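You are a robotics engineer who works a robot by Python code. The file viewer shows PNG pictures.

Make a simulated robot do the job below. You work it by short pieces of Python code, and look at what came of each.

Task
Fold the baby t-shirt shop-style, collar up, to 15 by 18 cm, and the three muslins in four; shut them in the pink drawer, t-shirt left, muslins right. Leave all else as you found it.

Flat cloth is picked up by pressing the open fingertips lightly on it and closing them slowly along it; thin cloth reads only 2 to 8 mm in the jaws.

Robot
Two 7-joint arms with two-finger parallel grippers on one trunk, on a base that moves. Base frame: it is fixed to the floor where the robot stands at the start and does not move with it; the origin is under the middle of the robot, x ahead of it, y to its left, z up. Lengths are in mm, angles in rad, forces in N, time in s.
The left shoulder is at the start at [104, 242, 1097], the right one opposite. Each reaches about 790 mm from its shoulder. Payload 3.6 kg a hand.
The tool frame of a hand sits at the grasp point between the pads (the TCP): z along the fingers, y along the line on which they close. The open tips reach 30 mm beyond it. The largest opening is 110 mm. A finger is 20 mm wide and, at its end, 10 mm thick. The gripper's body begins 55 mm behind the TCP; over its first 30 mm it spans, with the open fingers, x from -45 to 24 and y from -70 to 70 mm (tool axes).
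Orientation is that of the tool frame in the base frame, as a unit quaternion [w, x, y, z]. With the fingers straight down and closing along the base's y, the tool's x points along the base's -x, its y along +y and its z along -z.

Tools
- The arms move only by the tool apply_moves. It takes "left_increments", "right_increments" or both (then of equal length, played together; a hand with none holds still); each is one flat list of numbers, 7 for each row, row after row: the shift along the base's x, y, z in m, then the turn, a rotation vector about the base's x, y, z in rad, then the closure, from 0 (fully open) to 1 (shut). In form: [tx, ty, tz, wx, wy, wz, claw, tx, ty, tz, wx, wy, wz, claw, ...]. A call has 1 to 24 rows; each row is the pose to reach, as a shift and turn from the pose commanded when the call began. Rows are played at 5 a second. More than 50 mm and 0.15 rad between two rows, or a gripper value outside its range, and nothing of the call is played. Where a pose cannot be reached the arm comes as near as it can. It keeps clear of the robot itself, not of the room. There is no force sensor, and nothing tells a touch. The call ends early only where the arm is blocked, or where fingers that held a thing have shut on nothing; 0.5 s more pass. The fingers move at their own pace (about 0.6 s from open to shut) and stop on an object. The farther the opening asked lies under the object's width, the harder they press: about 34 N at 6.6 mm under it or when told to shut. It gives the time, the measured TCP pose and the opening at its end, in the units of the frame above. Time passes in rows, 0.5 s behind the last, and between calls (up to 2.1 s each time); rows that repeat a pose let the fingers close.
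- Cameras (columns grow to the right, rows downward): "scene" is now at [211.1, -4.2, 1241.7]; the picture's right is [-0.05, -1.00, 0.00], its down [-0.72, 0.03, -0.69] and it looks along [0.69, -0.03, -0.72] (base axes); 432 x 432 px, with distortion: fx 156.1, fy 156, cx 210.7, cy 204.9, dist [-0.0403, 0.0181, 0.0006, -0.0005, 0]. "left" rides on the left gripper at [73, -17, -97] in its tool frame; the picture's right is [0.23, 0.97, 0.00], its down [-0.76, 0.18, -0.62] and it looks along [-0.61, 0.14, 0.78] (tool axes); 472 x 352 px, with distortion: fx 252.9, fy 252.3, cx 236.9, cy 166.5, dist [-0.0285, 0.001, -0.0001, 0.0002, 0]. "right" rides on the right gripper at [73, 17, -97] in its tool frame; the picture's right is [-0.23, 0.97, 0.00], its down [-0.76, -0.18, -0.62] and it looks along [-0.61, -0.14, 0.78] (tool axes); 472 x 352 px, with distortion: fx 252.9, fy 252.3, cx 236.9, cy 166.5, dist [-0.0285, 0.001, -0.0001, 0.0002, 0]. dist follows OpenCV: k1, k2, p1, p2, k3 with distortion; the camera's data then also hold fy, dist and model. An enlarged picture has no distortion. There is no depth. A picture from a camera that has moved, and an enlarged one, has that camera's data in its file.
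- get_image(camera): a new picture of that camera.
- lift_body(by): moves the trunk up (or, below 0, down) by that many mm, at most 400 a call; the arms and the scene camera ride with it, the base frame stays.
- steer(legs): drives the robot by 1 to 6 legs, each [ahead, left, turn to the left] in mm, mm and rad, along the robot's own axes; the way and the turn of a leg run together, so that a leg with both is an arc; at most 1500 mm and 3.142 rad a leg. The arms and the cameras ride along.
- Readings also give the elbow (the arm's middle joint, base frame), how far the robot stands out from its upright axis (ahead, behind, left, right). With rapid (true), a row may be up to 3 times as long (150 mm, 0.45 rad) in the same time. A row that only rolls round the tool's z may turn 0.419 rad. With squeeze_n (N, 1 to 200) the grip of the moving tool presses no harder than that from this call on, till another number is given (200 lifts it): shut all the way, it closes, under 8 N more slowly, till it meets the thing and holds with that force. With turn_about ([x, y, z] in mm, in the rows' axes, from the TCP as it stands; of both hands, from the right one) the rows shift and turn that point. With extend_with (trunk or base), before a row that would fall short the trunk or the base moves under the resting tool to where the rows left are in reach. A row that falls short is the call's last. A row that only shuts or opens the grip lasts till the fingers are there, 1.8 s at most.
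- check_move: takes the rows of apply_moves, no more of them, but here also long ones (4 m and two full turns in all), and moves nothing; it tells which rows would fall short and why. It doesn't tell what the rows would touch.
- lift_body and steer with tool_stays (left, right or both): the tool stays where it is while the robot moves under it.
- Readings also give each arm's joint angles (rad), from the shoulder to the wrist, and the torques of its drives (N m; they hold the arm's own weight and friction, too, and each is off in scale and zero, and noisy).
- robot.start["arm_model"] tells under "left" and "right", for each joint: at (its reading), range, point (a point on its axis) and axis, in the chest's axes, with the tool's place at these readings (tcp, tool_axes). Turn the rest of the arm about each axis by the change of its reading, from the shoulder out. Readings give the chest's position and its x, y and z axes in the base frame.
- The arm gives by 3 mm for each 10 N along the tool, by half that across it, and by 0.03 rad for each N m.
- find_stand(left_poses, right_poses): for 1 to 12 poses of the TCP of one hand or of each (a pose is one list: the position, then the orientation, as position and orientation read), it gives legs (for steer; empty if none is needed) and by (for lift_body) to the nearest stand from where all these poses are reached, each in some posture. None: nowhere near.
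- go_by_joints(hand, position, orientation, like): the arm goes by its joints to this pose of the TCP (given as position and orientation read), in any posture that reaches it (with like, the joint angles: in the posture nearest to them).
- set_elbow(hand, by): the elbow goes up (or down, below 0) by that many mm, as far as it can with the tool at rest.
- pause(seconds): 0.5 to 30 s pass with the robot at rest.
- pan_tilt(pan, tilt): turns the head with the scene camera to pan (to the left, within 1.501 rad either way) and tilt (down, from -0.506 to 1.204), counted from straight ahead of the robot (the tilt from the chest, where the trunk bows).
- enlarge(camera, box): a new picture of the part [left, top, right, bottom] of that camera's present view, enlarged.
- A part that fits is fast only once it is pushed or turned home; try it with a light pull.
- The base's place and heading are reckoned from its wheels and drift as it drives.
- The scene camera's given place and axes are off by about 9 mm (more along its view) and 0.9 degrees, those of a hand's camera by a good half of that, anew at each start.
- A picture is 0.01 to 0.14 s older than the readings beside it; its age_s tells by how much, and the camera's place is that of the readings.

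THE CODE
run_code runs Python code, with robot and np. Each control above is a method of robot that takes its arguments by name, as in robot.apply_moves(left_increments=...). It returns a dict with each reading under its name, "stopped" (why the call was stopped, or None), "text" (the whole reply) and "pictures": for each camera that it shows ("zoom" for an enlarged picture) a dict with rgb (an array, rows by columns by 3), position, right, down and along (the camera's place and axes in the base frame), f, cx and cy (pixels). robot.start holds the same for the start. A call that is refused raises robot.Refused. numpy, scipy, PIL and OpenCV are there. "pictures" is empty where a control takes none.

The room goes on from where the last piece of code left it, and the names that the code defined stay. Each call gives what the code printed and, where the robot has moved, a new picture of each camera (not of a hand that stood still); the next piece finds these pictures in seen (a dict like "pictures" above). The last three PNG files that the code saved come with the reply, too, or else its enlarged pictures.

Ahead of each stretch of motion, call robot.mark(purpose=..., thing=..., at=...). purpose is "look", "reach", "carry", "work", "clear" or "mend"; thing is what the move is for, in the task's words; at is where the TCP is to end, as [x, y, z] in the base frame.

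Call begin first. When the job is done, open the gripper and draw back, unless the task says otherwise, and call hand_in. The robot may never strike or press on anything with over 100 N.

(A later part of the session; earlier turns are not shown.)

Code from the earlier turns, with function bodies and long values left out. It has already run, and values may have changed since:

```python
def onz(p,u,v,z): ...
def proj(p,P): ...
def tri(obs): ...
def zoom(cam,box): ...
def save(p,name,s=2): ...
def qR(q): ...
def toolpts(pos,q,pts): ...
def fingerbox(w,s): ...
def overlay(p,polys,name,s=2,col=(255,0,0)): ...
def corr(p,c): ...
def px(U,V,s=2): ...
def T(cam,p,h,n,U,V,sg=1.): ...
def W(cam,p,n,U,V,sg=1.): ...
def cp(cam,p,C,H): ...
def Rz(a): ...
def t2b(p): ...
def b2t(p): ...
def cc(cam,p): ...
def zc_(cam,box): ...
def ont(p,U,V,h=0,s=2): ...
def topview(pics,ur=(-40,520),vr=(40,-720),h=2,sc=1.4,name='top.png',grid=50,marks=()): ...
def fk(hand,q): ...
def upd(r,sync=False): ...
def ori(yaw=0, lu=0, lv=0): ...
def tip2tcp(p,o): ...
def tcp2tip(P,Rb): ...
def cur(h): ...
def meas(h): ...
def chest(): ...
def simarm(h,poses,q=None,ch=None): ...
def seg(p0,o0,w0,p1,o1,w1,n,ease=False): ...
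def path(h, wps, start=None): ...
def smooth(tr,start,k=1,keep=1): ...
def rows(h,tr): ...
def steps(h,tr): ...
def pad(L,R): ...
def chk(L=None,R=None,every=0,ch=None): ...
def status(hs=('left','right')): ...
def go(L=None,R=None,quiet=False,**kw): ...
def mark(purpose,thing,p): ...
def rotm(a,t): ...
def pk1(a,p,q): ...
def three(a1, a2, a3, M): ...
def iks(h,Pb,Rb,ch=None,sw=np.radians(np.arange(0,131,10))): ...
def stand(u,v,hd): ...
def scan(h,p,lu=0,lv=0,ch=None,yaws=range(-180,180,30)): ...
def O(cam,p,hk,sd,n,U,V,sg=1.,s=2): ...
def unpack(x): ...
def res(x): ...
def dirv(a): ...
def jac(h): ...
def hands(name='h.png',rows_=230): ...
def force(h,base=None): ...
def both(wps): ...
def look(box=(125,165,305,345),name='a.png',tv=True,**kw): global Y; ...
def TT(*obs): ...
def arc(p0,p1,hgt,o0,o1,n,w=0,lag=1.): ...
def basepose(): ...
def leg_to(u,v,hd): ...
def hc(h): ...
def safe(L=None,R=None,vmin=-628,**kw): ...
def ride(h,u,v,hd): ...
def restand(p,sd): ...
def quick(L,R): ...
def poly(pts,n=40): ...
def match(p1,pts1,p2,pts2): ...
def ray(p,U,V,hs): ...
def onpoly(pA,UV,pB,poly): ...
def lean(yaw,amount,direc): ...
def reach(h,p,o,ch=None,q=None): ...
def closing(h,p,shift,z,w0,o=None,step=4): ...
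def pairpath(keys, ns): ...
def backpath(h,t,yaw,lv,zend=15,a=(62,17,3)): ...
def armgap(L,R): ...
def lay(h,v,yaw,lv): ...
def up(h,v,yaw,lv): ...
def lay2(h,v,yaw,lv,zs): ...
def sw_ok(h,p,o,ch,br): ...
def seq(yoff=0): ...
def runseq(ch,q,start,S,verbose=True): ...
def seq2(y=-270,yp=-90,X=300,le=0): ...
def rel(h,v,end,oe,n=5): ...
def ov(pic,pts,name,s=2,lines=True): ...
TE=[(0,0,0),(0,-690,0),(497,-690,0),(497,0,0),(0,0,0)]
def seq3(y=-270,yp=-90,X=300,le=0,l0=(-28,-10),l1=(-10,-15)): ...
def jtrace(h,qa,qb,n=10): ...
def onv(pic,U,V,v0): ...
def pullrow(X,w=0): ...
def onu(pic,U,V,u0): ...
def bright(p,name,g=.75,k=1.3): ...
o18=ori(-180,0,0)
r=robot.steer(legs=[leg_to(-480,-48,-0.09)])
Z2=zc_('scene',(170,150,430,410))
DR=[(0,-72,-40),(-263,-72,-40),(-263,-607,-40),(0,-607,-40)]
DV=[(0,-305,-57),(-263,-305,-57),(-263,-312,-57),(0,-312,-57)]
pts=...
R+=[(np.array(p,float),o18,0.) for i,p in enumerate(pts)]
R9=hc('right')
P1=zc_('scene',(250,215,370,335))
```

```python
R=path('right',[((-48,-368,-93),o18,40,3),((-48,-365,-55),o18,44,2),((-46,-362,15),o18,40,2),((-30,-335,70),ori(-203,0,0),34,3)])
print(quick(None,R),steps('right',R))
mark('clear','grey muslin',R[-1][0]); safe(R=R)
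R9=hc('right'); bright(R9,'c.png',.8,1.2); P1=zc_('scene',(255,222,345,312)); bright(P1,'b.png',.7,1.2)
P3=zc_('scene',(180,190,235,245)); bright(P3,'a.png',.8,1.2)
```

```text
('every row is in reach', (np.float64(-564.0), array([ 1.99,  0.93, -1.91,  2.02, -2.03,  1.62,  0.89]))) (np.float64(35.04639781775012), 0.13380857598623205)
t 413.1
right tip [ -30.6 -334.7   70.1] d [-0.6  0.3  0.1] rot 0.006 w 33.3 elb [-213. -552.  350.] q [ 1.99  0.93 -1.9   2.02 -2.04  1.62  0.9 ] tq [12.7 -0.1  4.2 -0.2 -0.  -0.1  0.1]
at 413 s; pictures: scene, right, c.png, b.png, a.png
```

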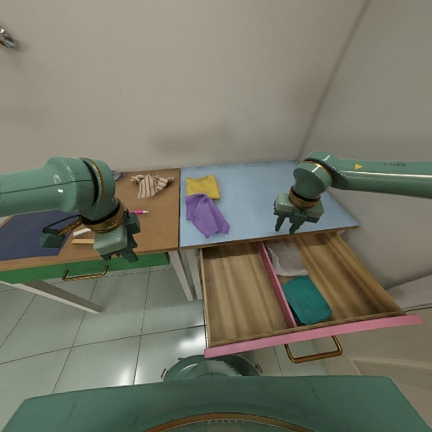

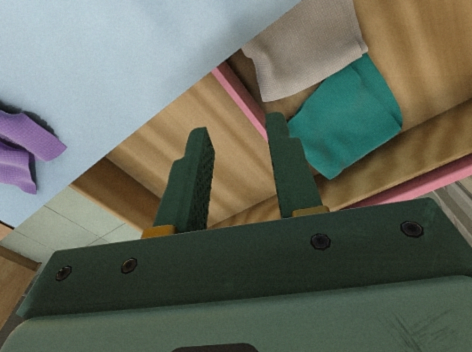

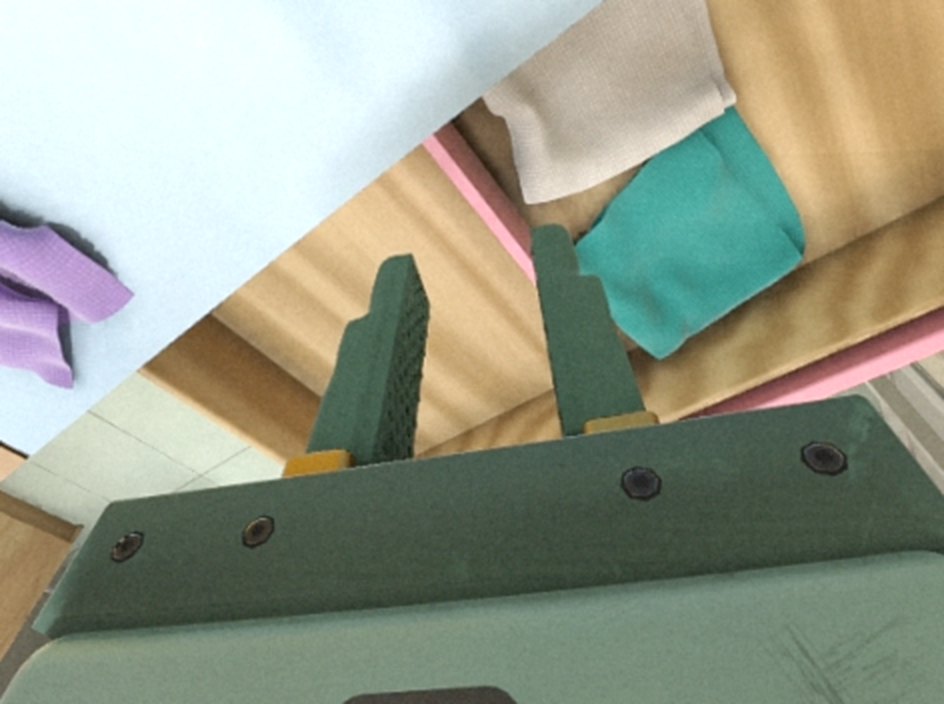

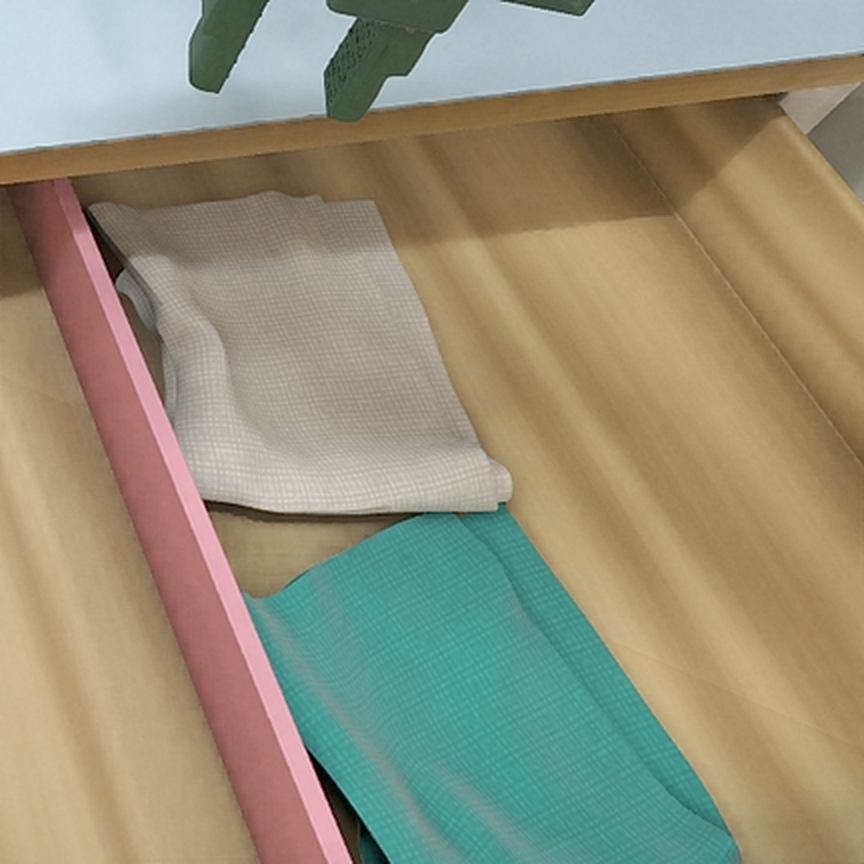

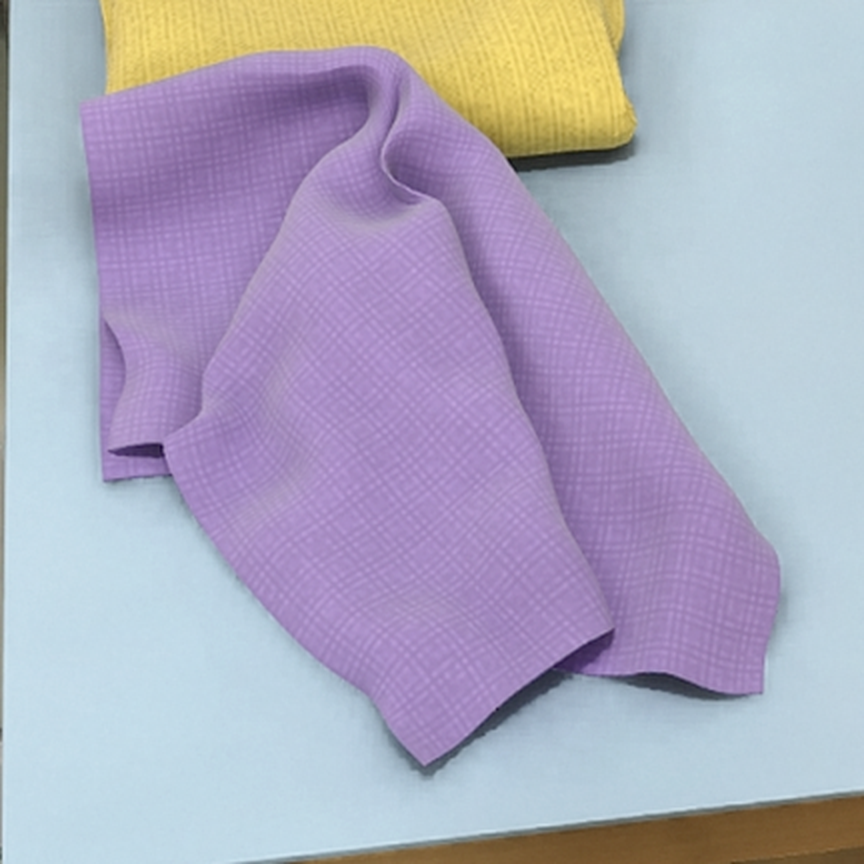

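```python
print([ont(P3,U,V,5) for U,V in [(425,768),(612,632),(555,668),(762,692),(778,570),(370,690)]])
print(TT((P3,425,768),(R9,72,388)),TT((P3,762,692),(R9,134,294)))
oL=ori(-90,0,9); oR=ori(-270,0,-9)
L=path('left',[((-20,0,95),ori(-84,0,5),32,4),((30,-80,42),oL,32,5)])
R=path('right',[((5,-270,75),ori(-238,0,-5),32,5),((38,-178,42),oR,32,4)])
L=smooth(L,cur('left')[0],1,1); R=smooth(R,cur('right')[0],1,1)
chk(L,R); print(armgap(L,R))
```

```text
[array([ 13.6, -93.5,   5. ]), array([  44.6, -141. ,    5. ]), array([  36.3, -126.3,    5. ]), array([  23.8, -172.6,    5. ]), array([  57.3, -183.4,    5. ]), array([ 35.7, -83.2,   5. ])]
(array([ 10.1, -93.7,   8.8]), [1.0, 1.0]) (array([  23.4, -173.4,    3.3]), [1.4, 1.4])
left 9 rows; step 29 mm 0.041 rad | err max 0.0 elbow v min 230 z min 235 end [-55. 230. 235.] [ 1.5   0.34 -1.37  1.66  1.91 -1.85  0.39] dq max 0.08
right 9 rows; step 25 mm 0.141 rad | err max 0.0 elbow v min -545 z min 295 end [-123. -450.  295.] [ 1.72  0.5  -1.65  1.66 -2.04  1.57  2.17] dq max 0.16
every row is in reach
[405. 370. 334. 301. 269. 235. 198. 162. 126.]
at 413 s; pictures: scene
```

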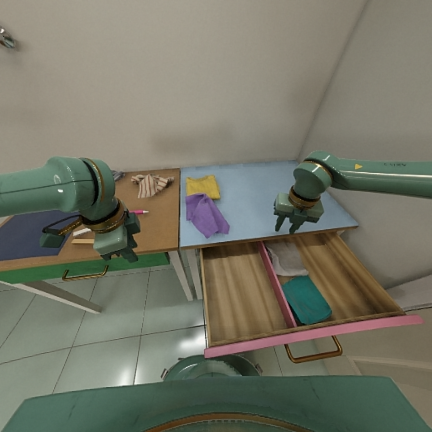

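```python
oL=ori(-90,0,4); oR=ori(-270,0,-4)
L=path('left',[((-25,0,95),ori(-84,0,3),32,4),((22,-96,40),oL,32,5)])
R=path('right',[((5,-290,72),ori(-238,0,-3),32,5),((34,-232,52),oR,32,4)])
L=smooth(L,cur('left')[0],1,1); R=smooth(R,cur('right')[0],1,1)
print(armgap(L,R)); mark('mend','purple muslin',(22,-99,1)); safe(L,R)
L1=hc('left'); R9=hc('right'); hands('h.png',240)
```

```text
[408. 375. 342. 311. 280. 248. 215. 182. 149.]
t 415.4
left tip [ 21.3 -96.6  40.4] d [-0.7 -0.6  0.4] rot 0.007 w 31.4 elb [-49. 197. 248.] q [ 1.55  0.23 -1.45  1.59  1.95 -1.92  0.47] tq [15.1 -0.6  7.8  0.6 -0.2  0.2 -0.2]
right tip [  34.3 -231.7   51.5] d [ 0.3  0.3 -0.5] rot 0.004 w 33.3 elb [-138. -476.  309.] q [ 1.77  0.6  -1.68  1.71 -2.08  1.66  2.09] tq [16.4  0.3  4.1  0.1  0.1  0.1  0.1]
at 415 s; pictures: scene, right, left, h.png
```

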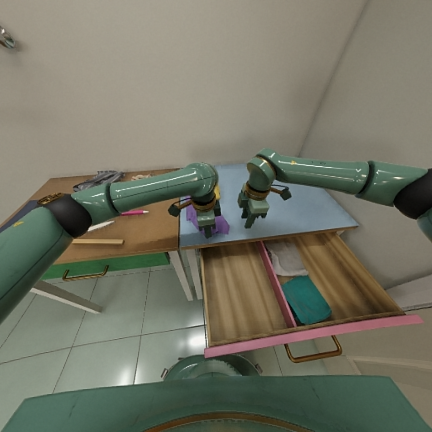

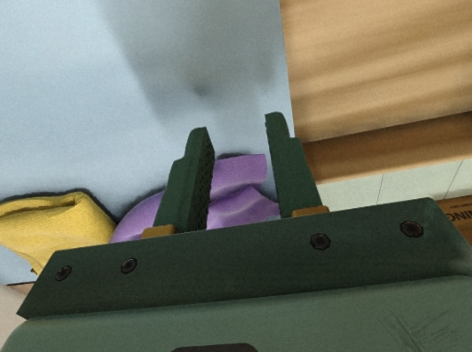

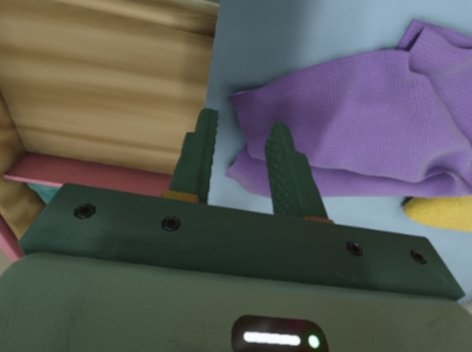

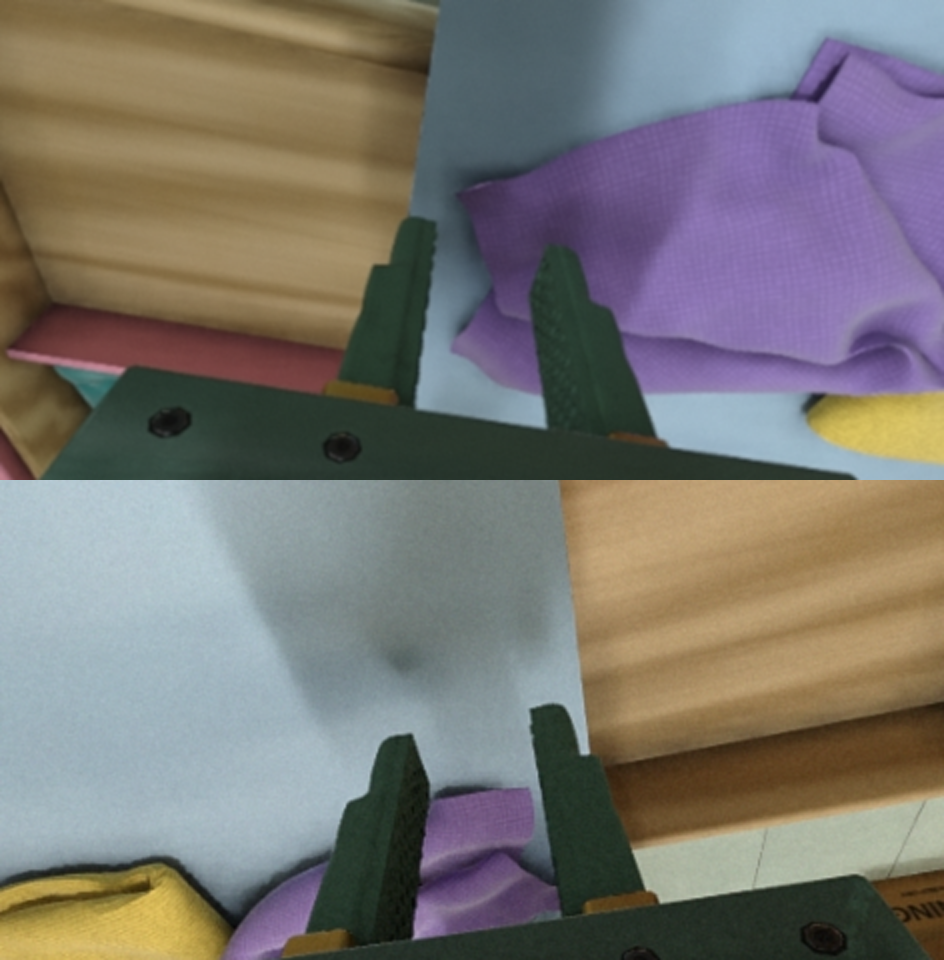

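```python
print('A',[ont(L1,U,V,7) for U,V in [(457,193),(480,245),(497,305),(520,175)]], 'edge',ont(L1,425,110,0))
print('B',[ont(R9,U,V-480,3) for U,V in [(530,788),(533,835),(435,797)]],'edge',ont(R9,575,120,0))
print(TT((L1,450,347),(R9,530,308)),TT((L1,457,193),(P3,425,768)))
```

```text
A [array([ 12.1, -92.4,   7. ]), array([  24.5, -110.8,    7. ]), array([  37.6, -136.9,    7. ]), array([ 31.3, -81.4,   7. ])] edge [ -3.1 -70.    0. ]
B [array([  22.5, -174.6,    3. ]), array([  25.7, -145.2,    3. ]), array([  64.4, -179.7,    3. ])] edge [  -5.3 -250.5    0. ]
(array([  23.5, -171.5,   -0.6]), [0.9, 0.9]) (array([ 12.5, -93.1,   6.3]), [0.4, 0.4])
at 415 s; pictures: none, as the robot has not moved
```

```python
oL=ori(-90,0,2); pA=np.array([22.,-97,1])
L=path('left',[((22,-97,15),oL,31,2),(pA,oL,31,1)])+closing('left',pA,(10,0,0),1,31,oL,step=4)
safe(L=L)
L=path('left',[((32,-92,18),oL,0,1),((33,-52,42),ori(-90,0,6),0,3)])
R=path('right',[((34,-232,52),None,None,1),((35,-176,40),ori(-270,0,-4),31,3)])
print(armgap(L,R)); safe(L,R)
L1=hc('left'); R9=hc('right'); hands('h.png',240)
```

```text
t 417.6
left tip [ 30.7 -98.2   6. ] d [-1.3 -1.2  5. ] rot 0.005 w 7.4 elb [-54. 187. 230.] q [ 1.49  0.2  -1.46  1.5   1.87 -1.88  0.4 ] tq [11.6 -0.4  4.1 -0.9 -0.5 -0.  -0.2]
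[150. 147. 143. 139.]
t 418.9
left tip [ 33.1 -52.5  42.6] d [ 0.1 -0.5  0.6] rot 0.007 w 1.1 elb [-56. 245. 246.] q [ 1.53  0.39 -1.41  1.69  1.94 -1.88  0.4 ] tq [15.5 -1.1  6.9  0.1  0.   0.  -0.1]
right tip [  35.1 -176.3   40. ] d [ 0.1 -0.3  0. ] rot 0.004 w 30.3 elb [-115. -435.  299.] q [ 1.74  0.45 -1.67  1.65 -2.11  1.66  2.18] tq [16.   0.1  4.6  0.6 -0.  -0.1  0.1]
at 419 s; pictures: scene, right, left, h.png
```

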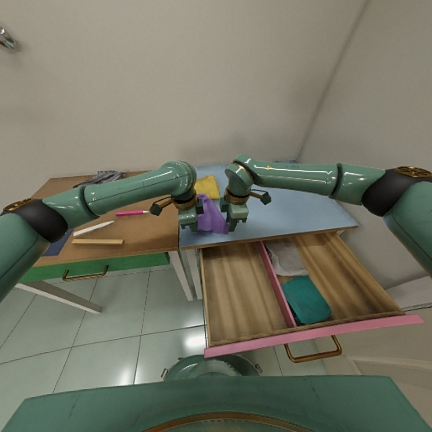

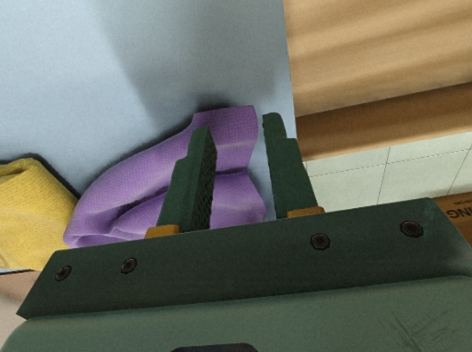

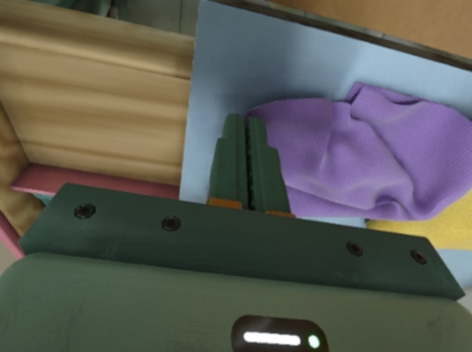

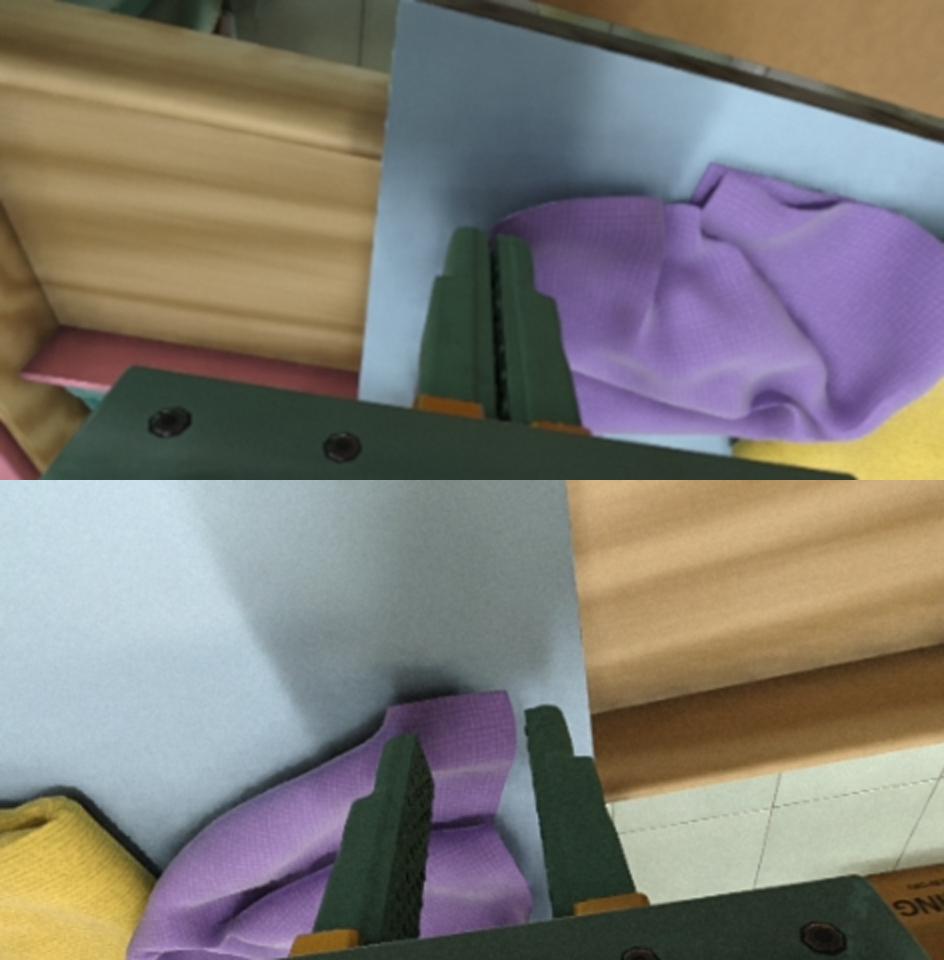

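```python
P2=zc_('left',(205,85,305,160)); bright(P2,'c.png',.7,1.2)
P3=zc_('scene',(180,195,235,250)); bright(P3,'a.png',.8,1.2)
print('B',[ont(R9,U,V-480,3) for U,V in [(507,690),(515,735),(388,707),(497,825)]])
```

```text
B [array([  23.7, -175.4,    3. ]), array([  24.2, -156.3,    3. ]), array([  66.2, -178.8,    3. ]), array([  40.1, -111.9,    3. ])]
at 419 s; pictures: c.png, a.png
```

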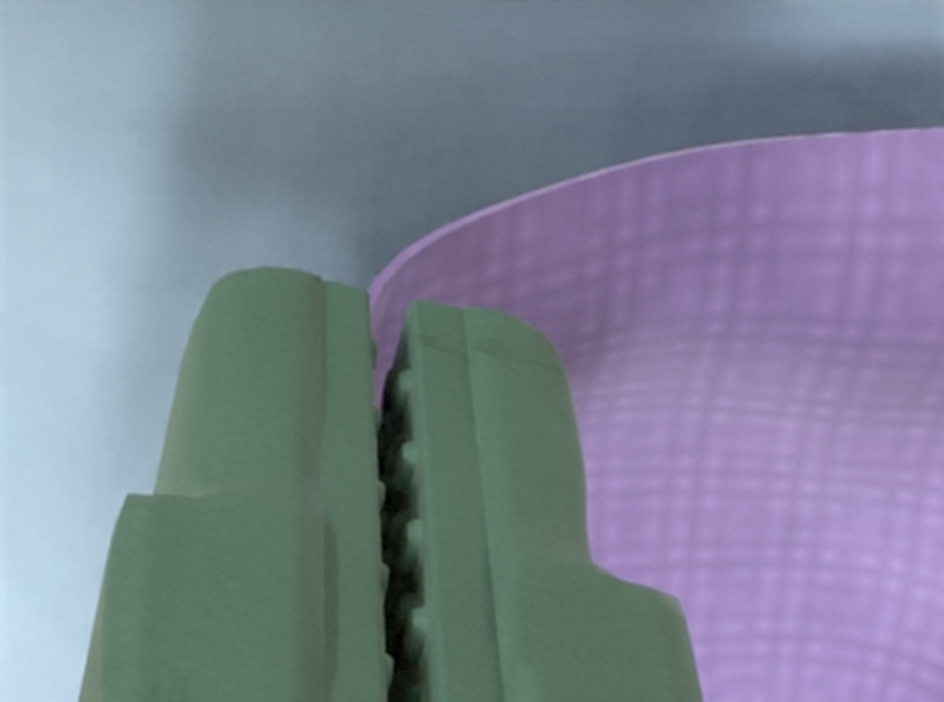

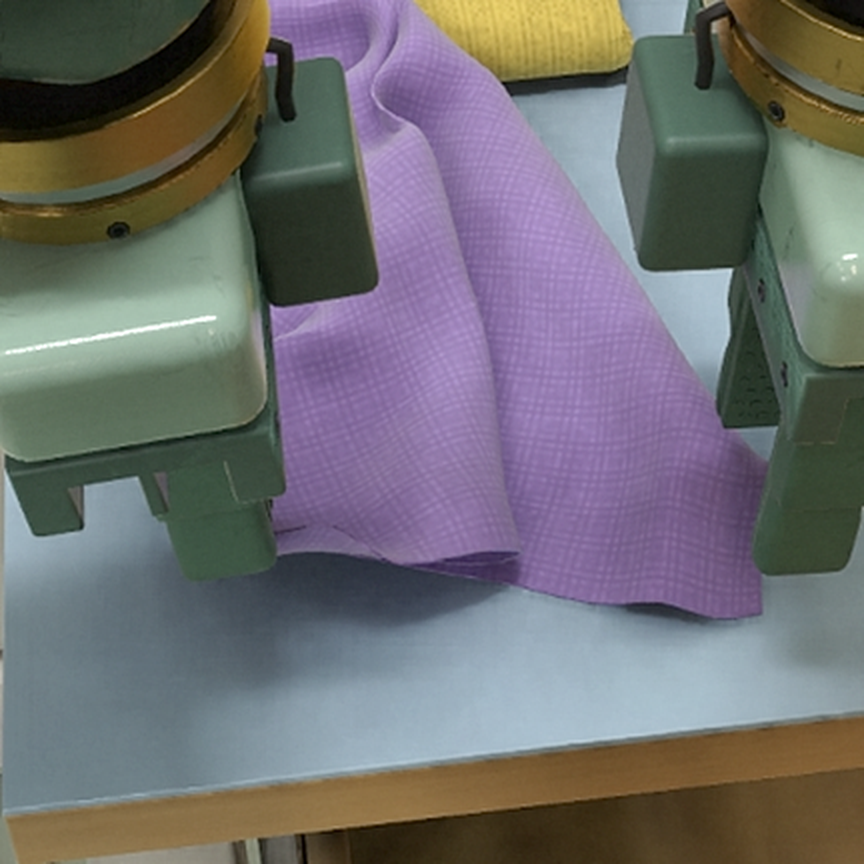

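```python
oR=ori(-270,0,-2); pB=np.array([34.,-168,1])
R=path('right',[((34,-168,15),oR,34,2),(pB,oR,34,1)])+closing('right',pB,(5,0,0),1,34,oR,step=4)
safe(R=R)
L=path('left',[((38,-50,60),ori(-90,0,5),0,3)])
R=path('right',[((39,-172,20),oR,0,1),((38,-205,60),ori(-270,0,-3),0,2)])
safe(L,R)
L1=hc('left'); R9=hc('right'); hands('h.png',240)
```

```text
t 421.5
right tip [  38.4 -167.7    5.4] d [-0.6  0.3  4.4] rot 0.003 w 1.9 elb [-109. -418.  285.] q [ 1.69  0.39 -1.73  1.58 -2.14  1.6   2.22] tq [12.4 -0.1  1.9 -0.4 -0.3 -0.3  0. ]
t 422.5
left tip [ 38.2 -50.3  60.6] d [ 0.2 -0.3  0.6] rot 0.005 w 1.1 elb [-52. 243. 261.] q [ 1.58  0.38 -1.42  1.67  2.   -1.92  0.41] tq [15.7 -0.1  6.9  0.   0.  -0.  -0. ]
right tip [  37.8 -205.3   60. ] d [-0.2 -0.3 -0. ] rot 0.004 w 1.9 elb [-124. -455.  317.] q [ 1.8   0.52 -1.69  1.68 -2.07  1.68  2.13] tq [16.9  0.3  4.2 -0.2  0.   0.1  0.1]
at 423 s; pictures: scene, right, left, h.png
```

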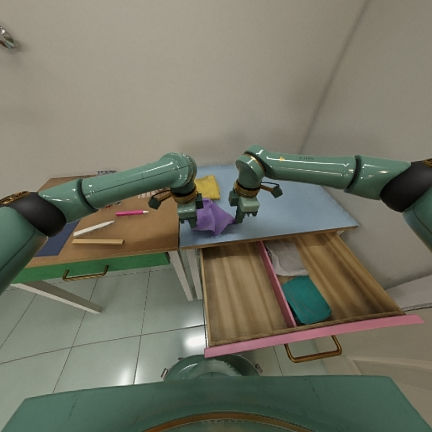

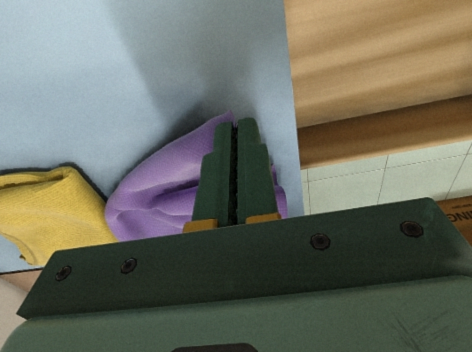

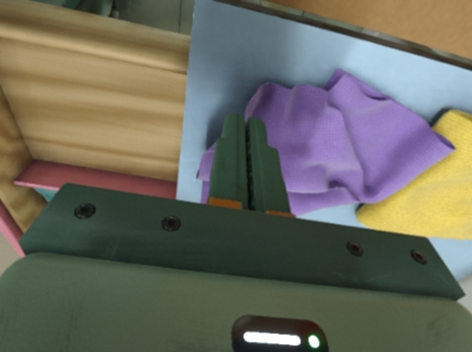

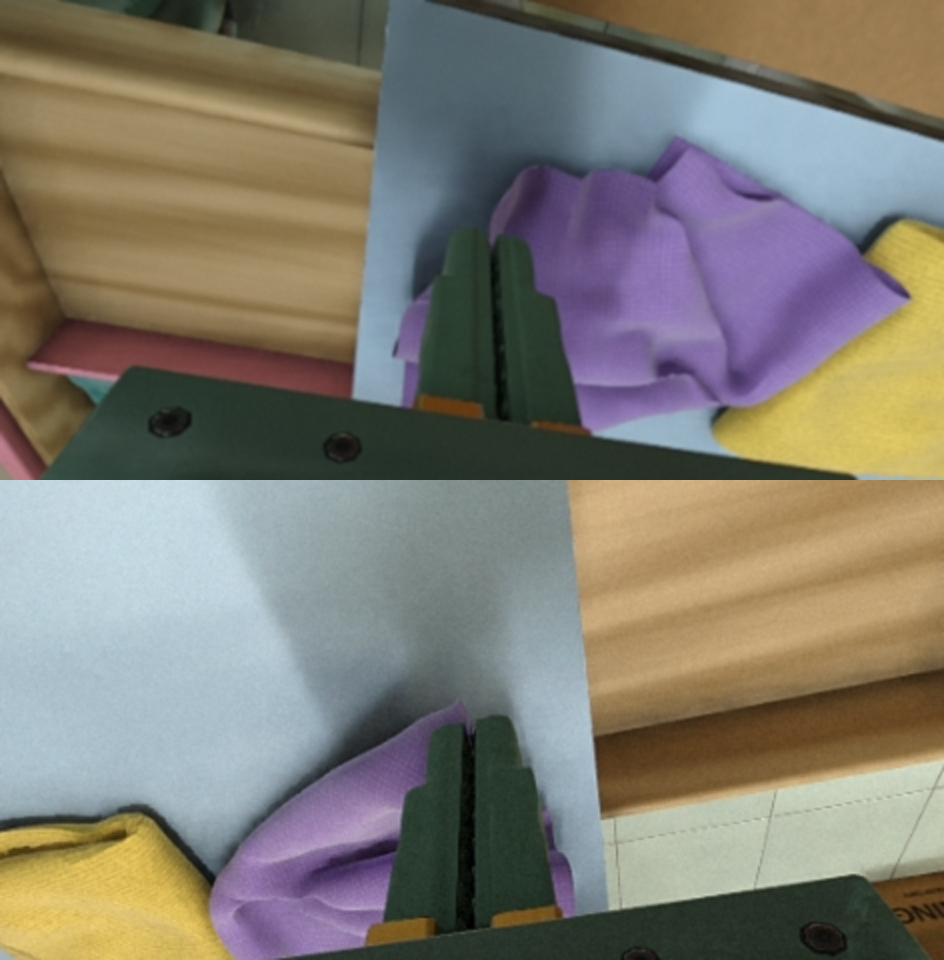

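```python
L=path('left',[((45,-45,150),ori(-90,0,4),0,4),((45,-42,295),ori(-90,0,3),0,6)])
R=path('right',[((45,-245,150),ori(-270,0,-3),0,4),((45,-267,295),ori(-270,0,-3),0,6)])
mark('mend','purple muslin',(45,-267,295)); safe(L,R)
L1=hc('left'); R9=hc('right'); hands('h.png',240)
P3=zc_('scene',(170,100,330,260)); bright(P3,'a.png',.8,1.2)
```

```text
t 425.3
left tip [ 44.9 -41.7 295.5] d [-0.1  0.3  0.5] rot 0.006 w 1.1 elb [-62. 224. 430.] q [ 2.16  0.32 -1.44  1.44  2.7  -2.25  0.52] tq [15.5  1.1  6.7 -2.7 -0.1  0.1 -0. ]
right tip [  44.8 -266.8  295.3] d [-0.2  0.2  0.3] rot 0.002 w 1.9 elb [-165. -468.  449.] q [ 2.3   0.57 -1.68  1.48 -1.88  2.14  1.67] tq [15.2 -0.8  3.7 -2.5 -0.1 -0.   0.2]
at 426 s; pictures: scene, right, left, h.png, a.png
```

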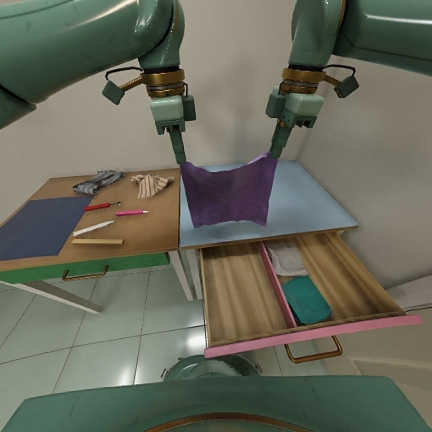

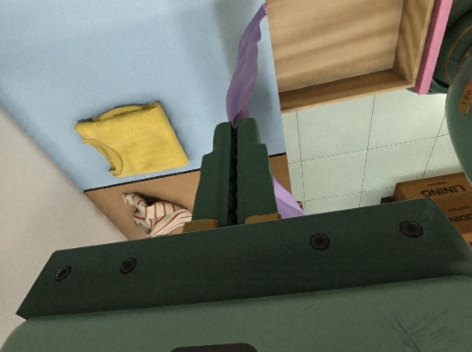

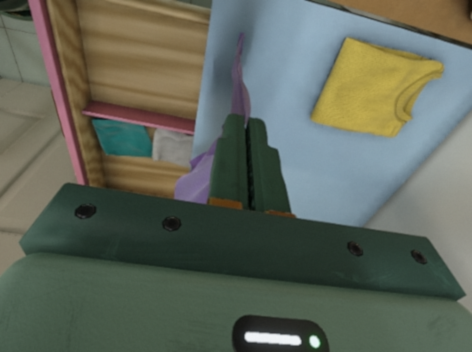

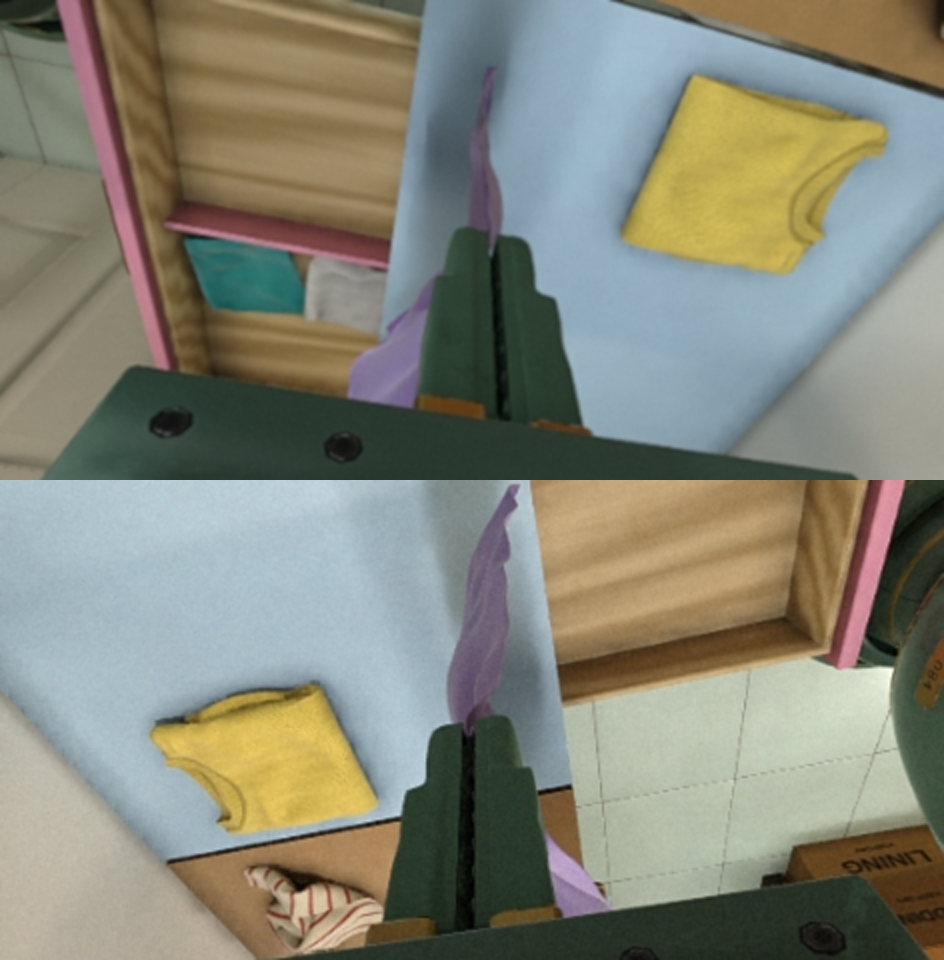

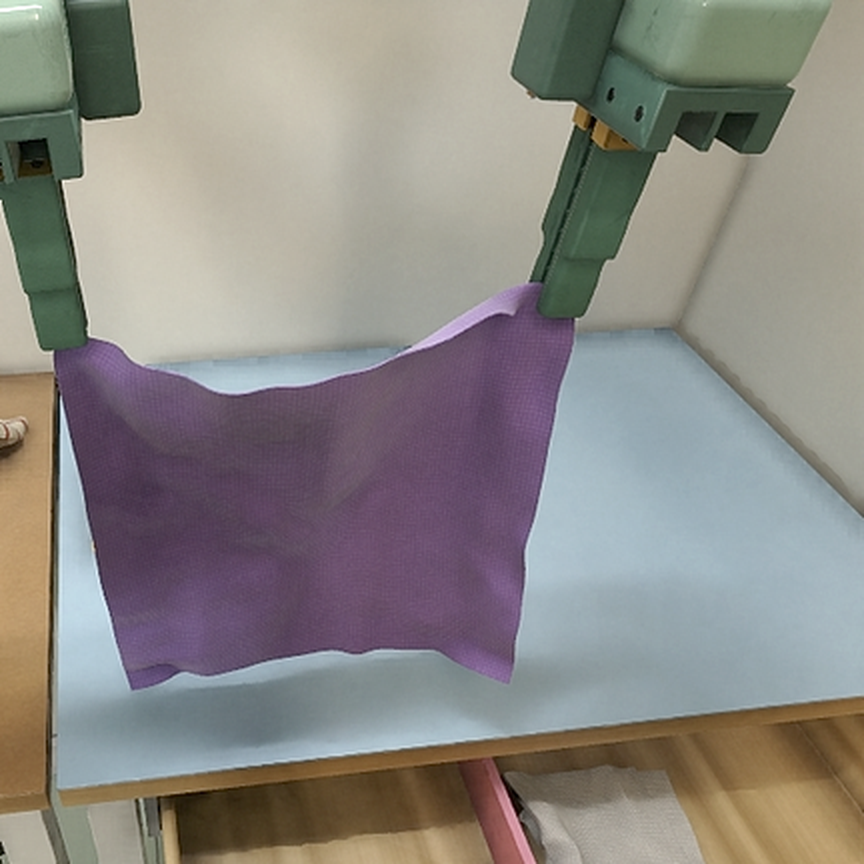

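```python
bl,e1=TT((P3,132,690),(L1,491,68)); br,e2=TT((P3,510,684),(R9,517,5)); print(bl,e1,br,e2,np.linalg.norm(bl-br))
print([onu(P3,U,V,45) for U,V in [(55,352),(88,338),(540,283),(574,320)]])
```

```text
[ 54.1 -51.6  21.3] [0.2, 0.2] [   9.  -293.6   49.1] [1.4, 1.4] 247.73140697134068
[array([ 45., -38., 288.]), array([ 45., -53., 294.]), array([  45., -256.,  306.]), array([  45., -278.,  287.])]
at 426 s; pictures: none, as the robot has not moved
```

```python
def two(keys,vL=-26,vR=-270,dz=-12):
    Lw=[((u,vL,z),ori(-90,le,3),0,n) for u,z,le,n in keys]; Rw=[((u,vR,z+dz),ori(-270,le,-3),0,n) for u,z,le,n in keys]
    return smooth(path('left',Lw),cur('left')[0],1,1),smooth(path('right',Rw),cur('right')[0],1,1)
L,R=two([(-32,290,0,3),(-32,232,0,2),(50,205,-3,3),(120,175,-8,3),(170,155,-14,3)])
print(quick(L,R)); mark('mend','purple muslin',R[-1][0]); safe(L,R)
look(box=(170,160,290,280),ur=(-40,260),vr=(20,-340),sc=2.5,grid=20)
hands('h.png',240)
```

```text
('every row is in reach', (np.float64(-518.0), array([ 1.92,  0.49, -1.65,  1.29, -2.07,  1.62,  1.81])))
t 429.6
left tip [169.9 -25.8 154.8] d [-0.1  0.2 -0.2] rot 0.003 w 1.1 elb [-43. 220. 309.] q [ 1.74  0.31 -1.3   1.32  1.91 -2.    0.14] tq [17.4  0.7  6.8  0.2 -0.4  0.1 -0.1]
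right tip [ 169.8 -269.6  142.9] d [-0.2  0.4 -0.1] rot 0.002 w 1.9 elb [-122. -446.  352.] q [ 1.92  0.49 -1.64  1.29 -2.08  1.62  1.8 ] tq [18.8  0.8  4.2 -0.4 -0.2 -0.2  0.1]
at 430 s; pictures: scene, right, left, a.png, top.png, h.png
```

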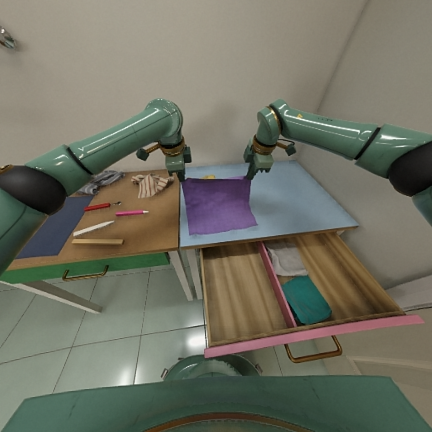

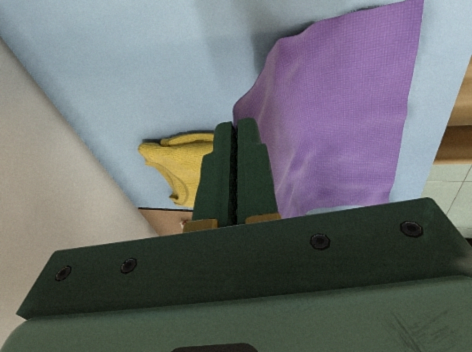

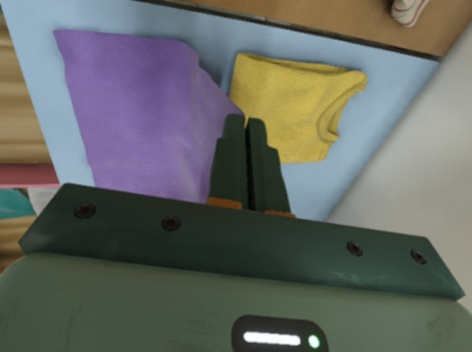

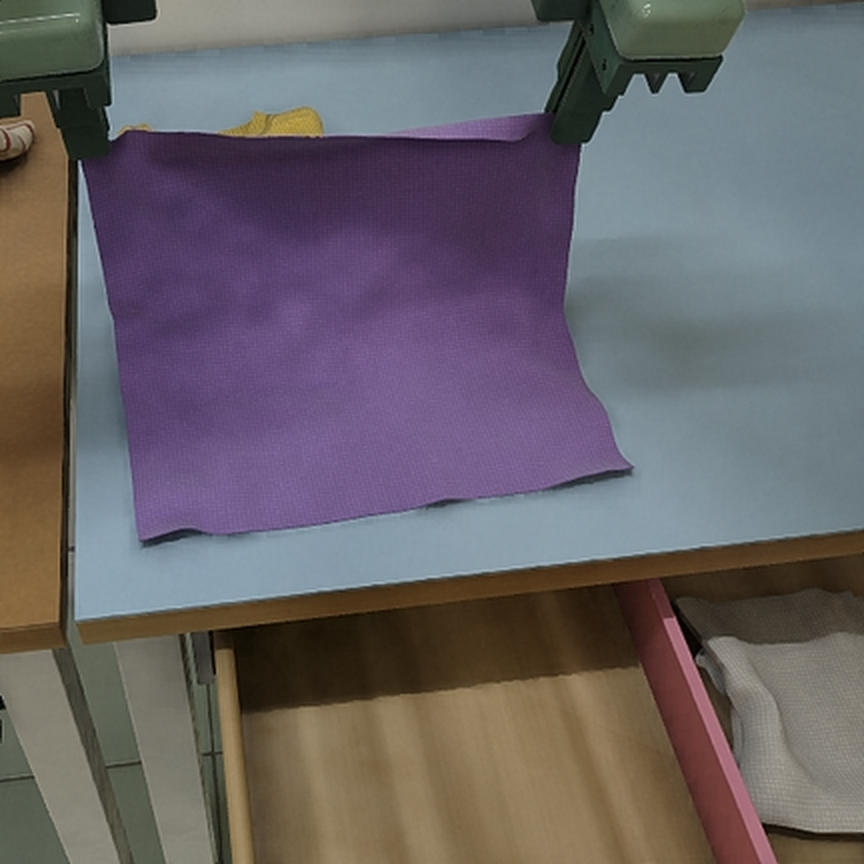

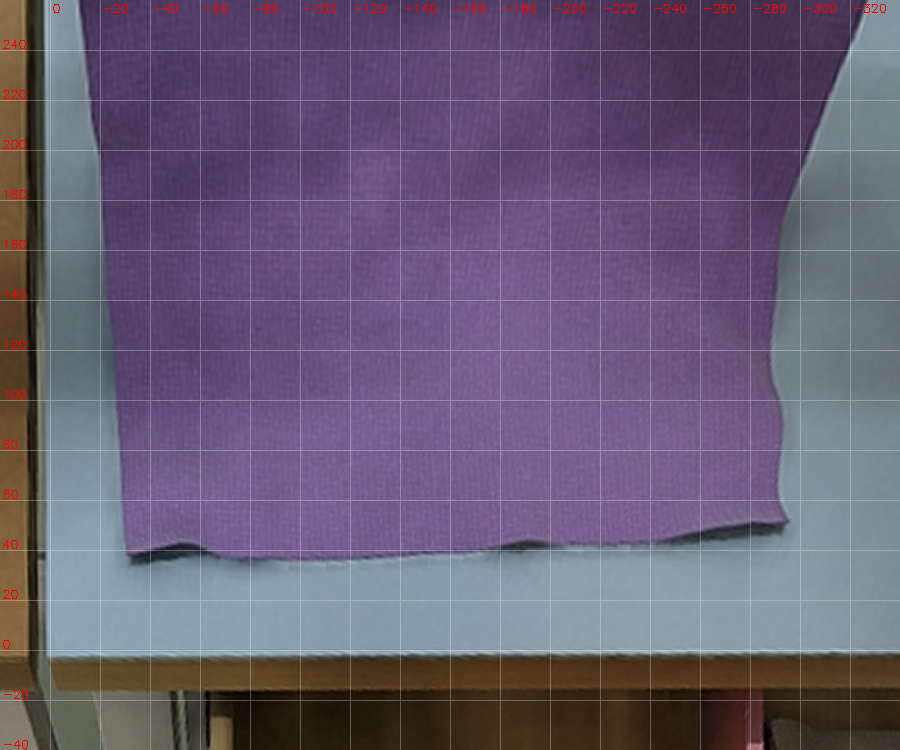

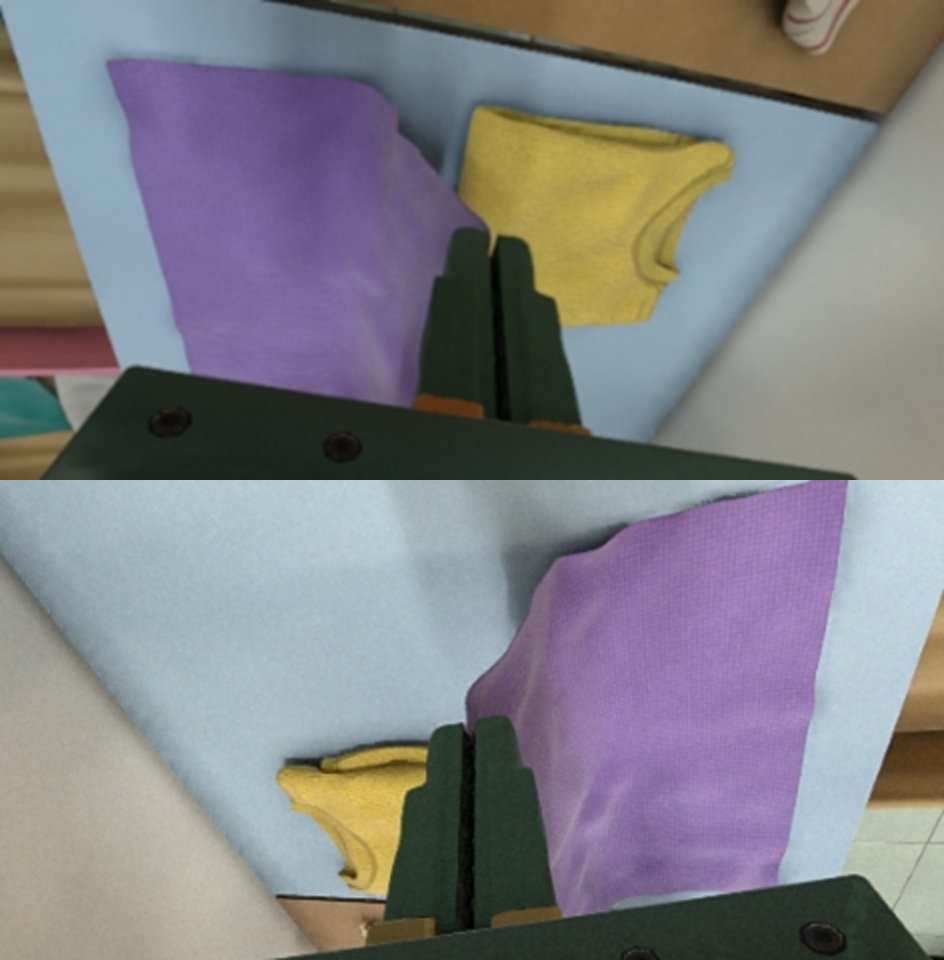

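```python
L1=hc('left'); R9=hc('right')
print(ont(L1,107,61,3),ont(Y,141,541,3),ont(Y,633,467,4),TT((L1,107,61),(Y,141,541)))
L=path('left',[((158,-27,128),ori(-90,-14,3),0,2),((112,-30,98),None,0,3),((68,-34,56),None,0,3),((47,-36,24),None,0,3)])
R=path('right',[((166,-272,116),ori(-270,-14,-3),0,2),((128,-276,90),None,0,3),((90,-280,52),None,0,3),((73,-282,24),None,0,3)])
L=smooth(L,cur('left')[0],1,1); R=smooth(R,cur('right')[0],1,1)
mark('work','purple muslin',R[-1][0]); safe(L,R)
look(box=(170,180,280,290),ur=(-40,260),vr=(20,-340),sc=2.5,grid=20)
L1=hc('left'); R9=hc('right'); hands('h.png',240)
```

```text
[ 34.  -32.9   3. ] [ 37. -32.   3.] [  49.9 -294.4    4. ] (array([ 35. , -32.1,   5.9]), [0.1, 0.1])
t 432.8
left tip [ 47.2 -36.7  23.8] d [ 0.2 -0.7 -0.2] rot 0.005 w 1.1 elb [-64. 257. 231.] q [ 1.48  0.43 -1.45  1.83  1.64 -1.88  0.49] tq [13.9 -0.3  7.2  0.6 -0.3 -0.2 -0.2]
right tip [  72.9 -281.6   24.1] d [-0.1  0.4  0.1] rot 0.009 w 1.9 elb [-166. -509.  294.] q [ 1.7   0.73 -1.71  1.77 -2.27  1.43  2.16] tq [15.6  0.8  4.5  0.1 -0.4 -0.   0.1]
at 433 s; pictures: scene, right, left, a.png, top.png, h.png
```

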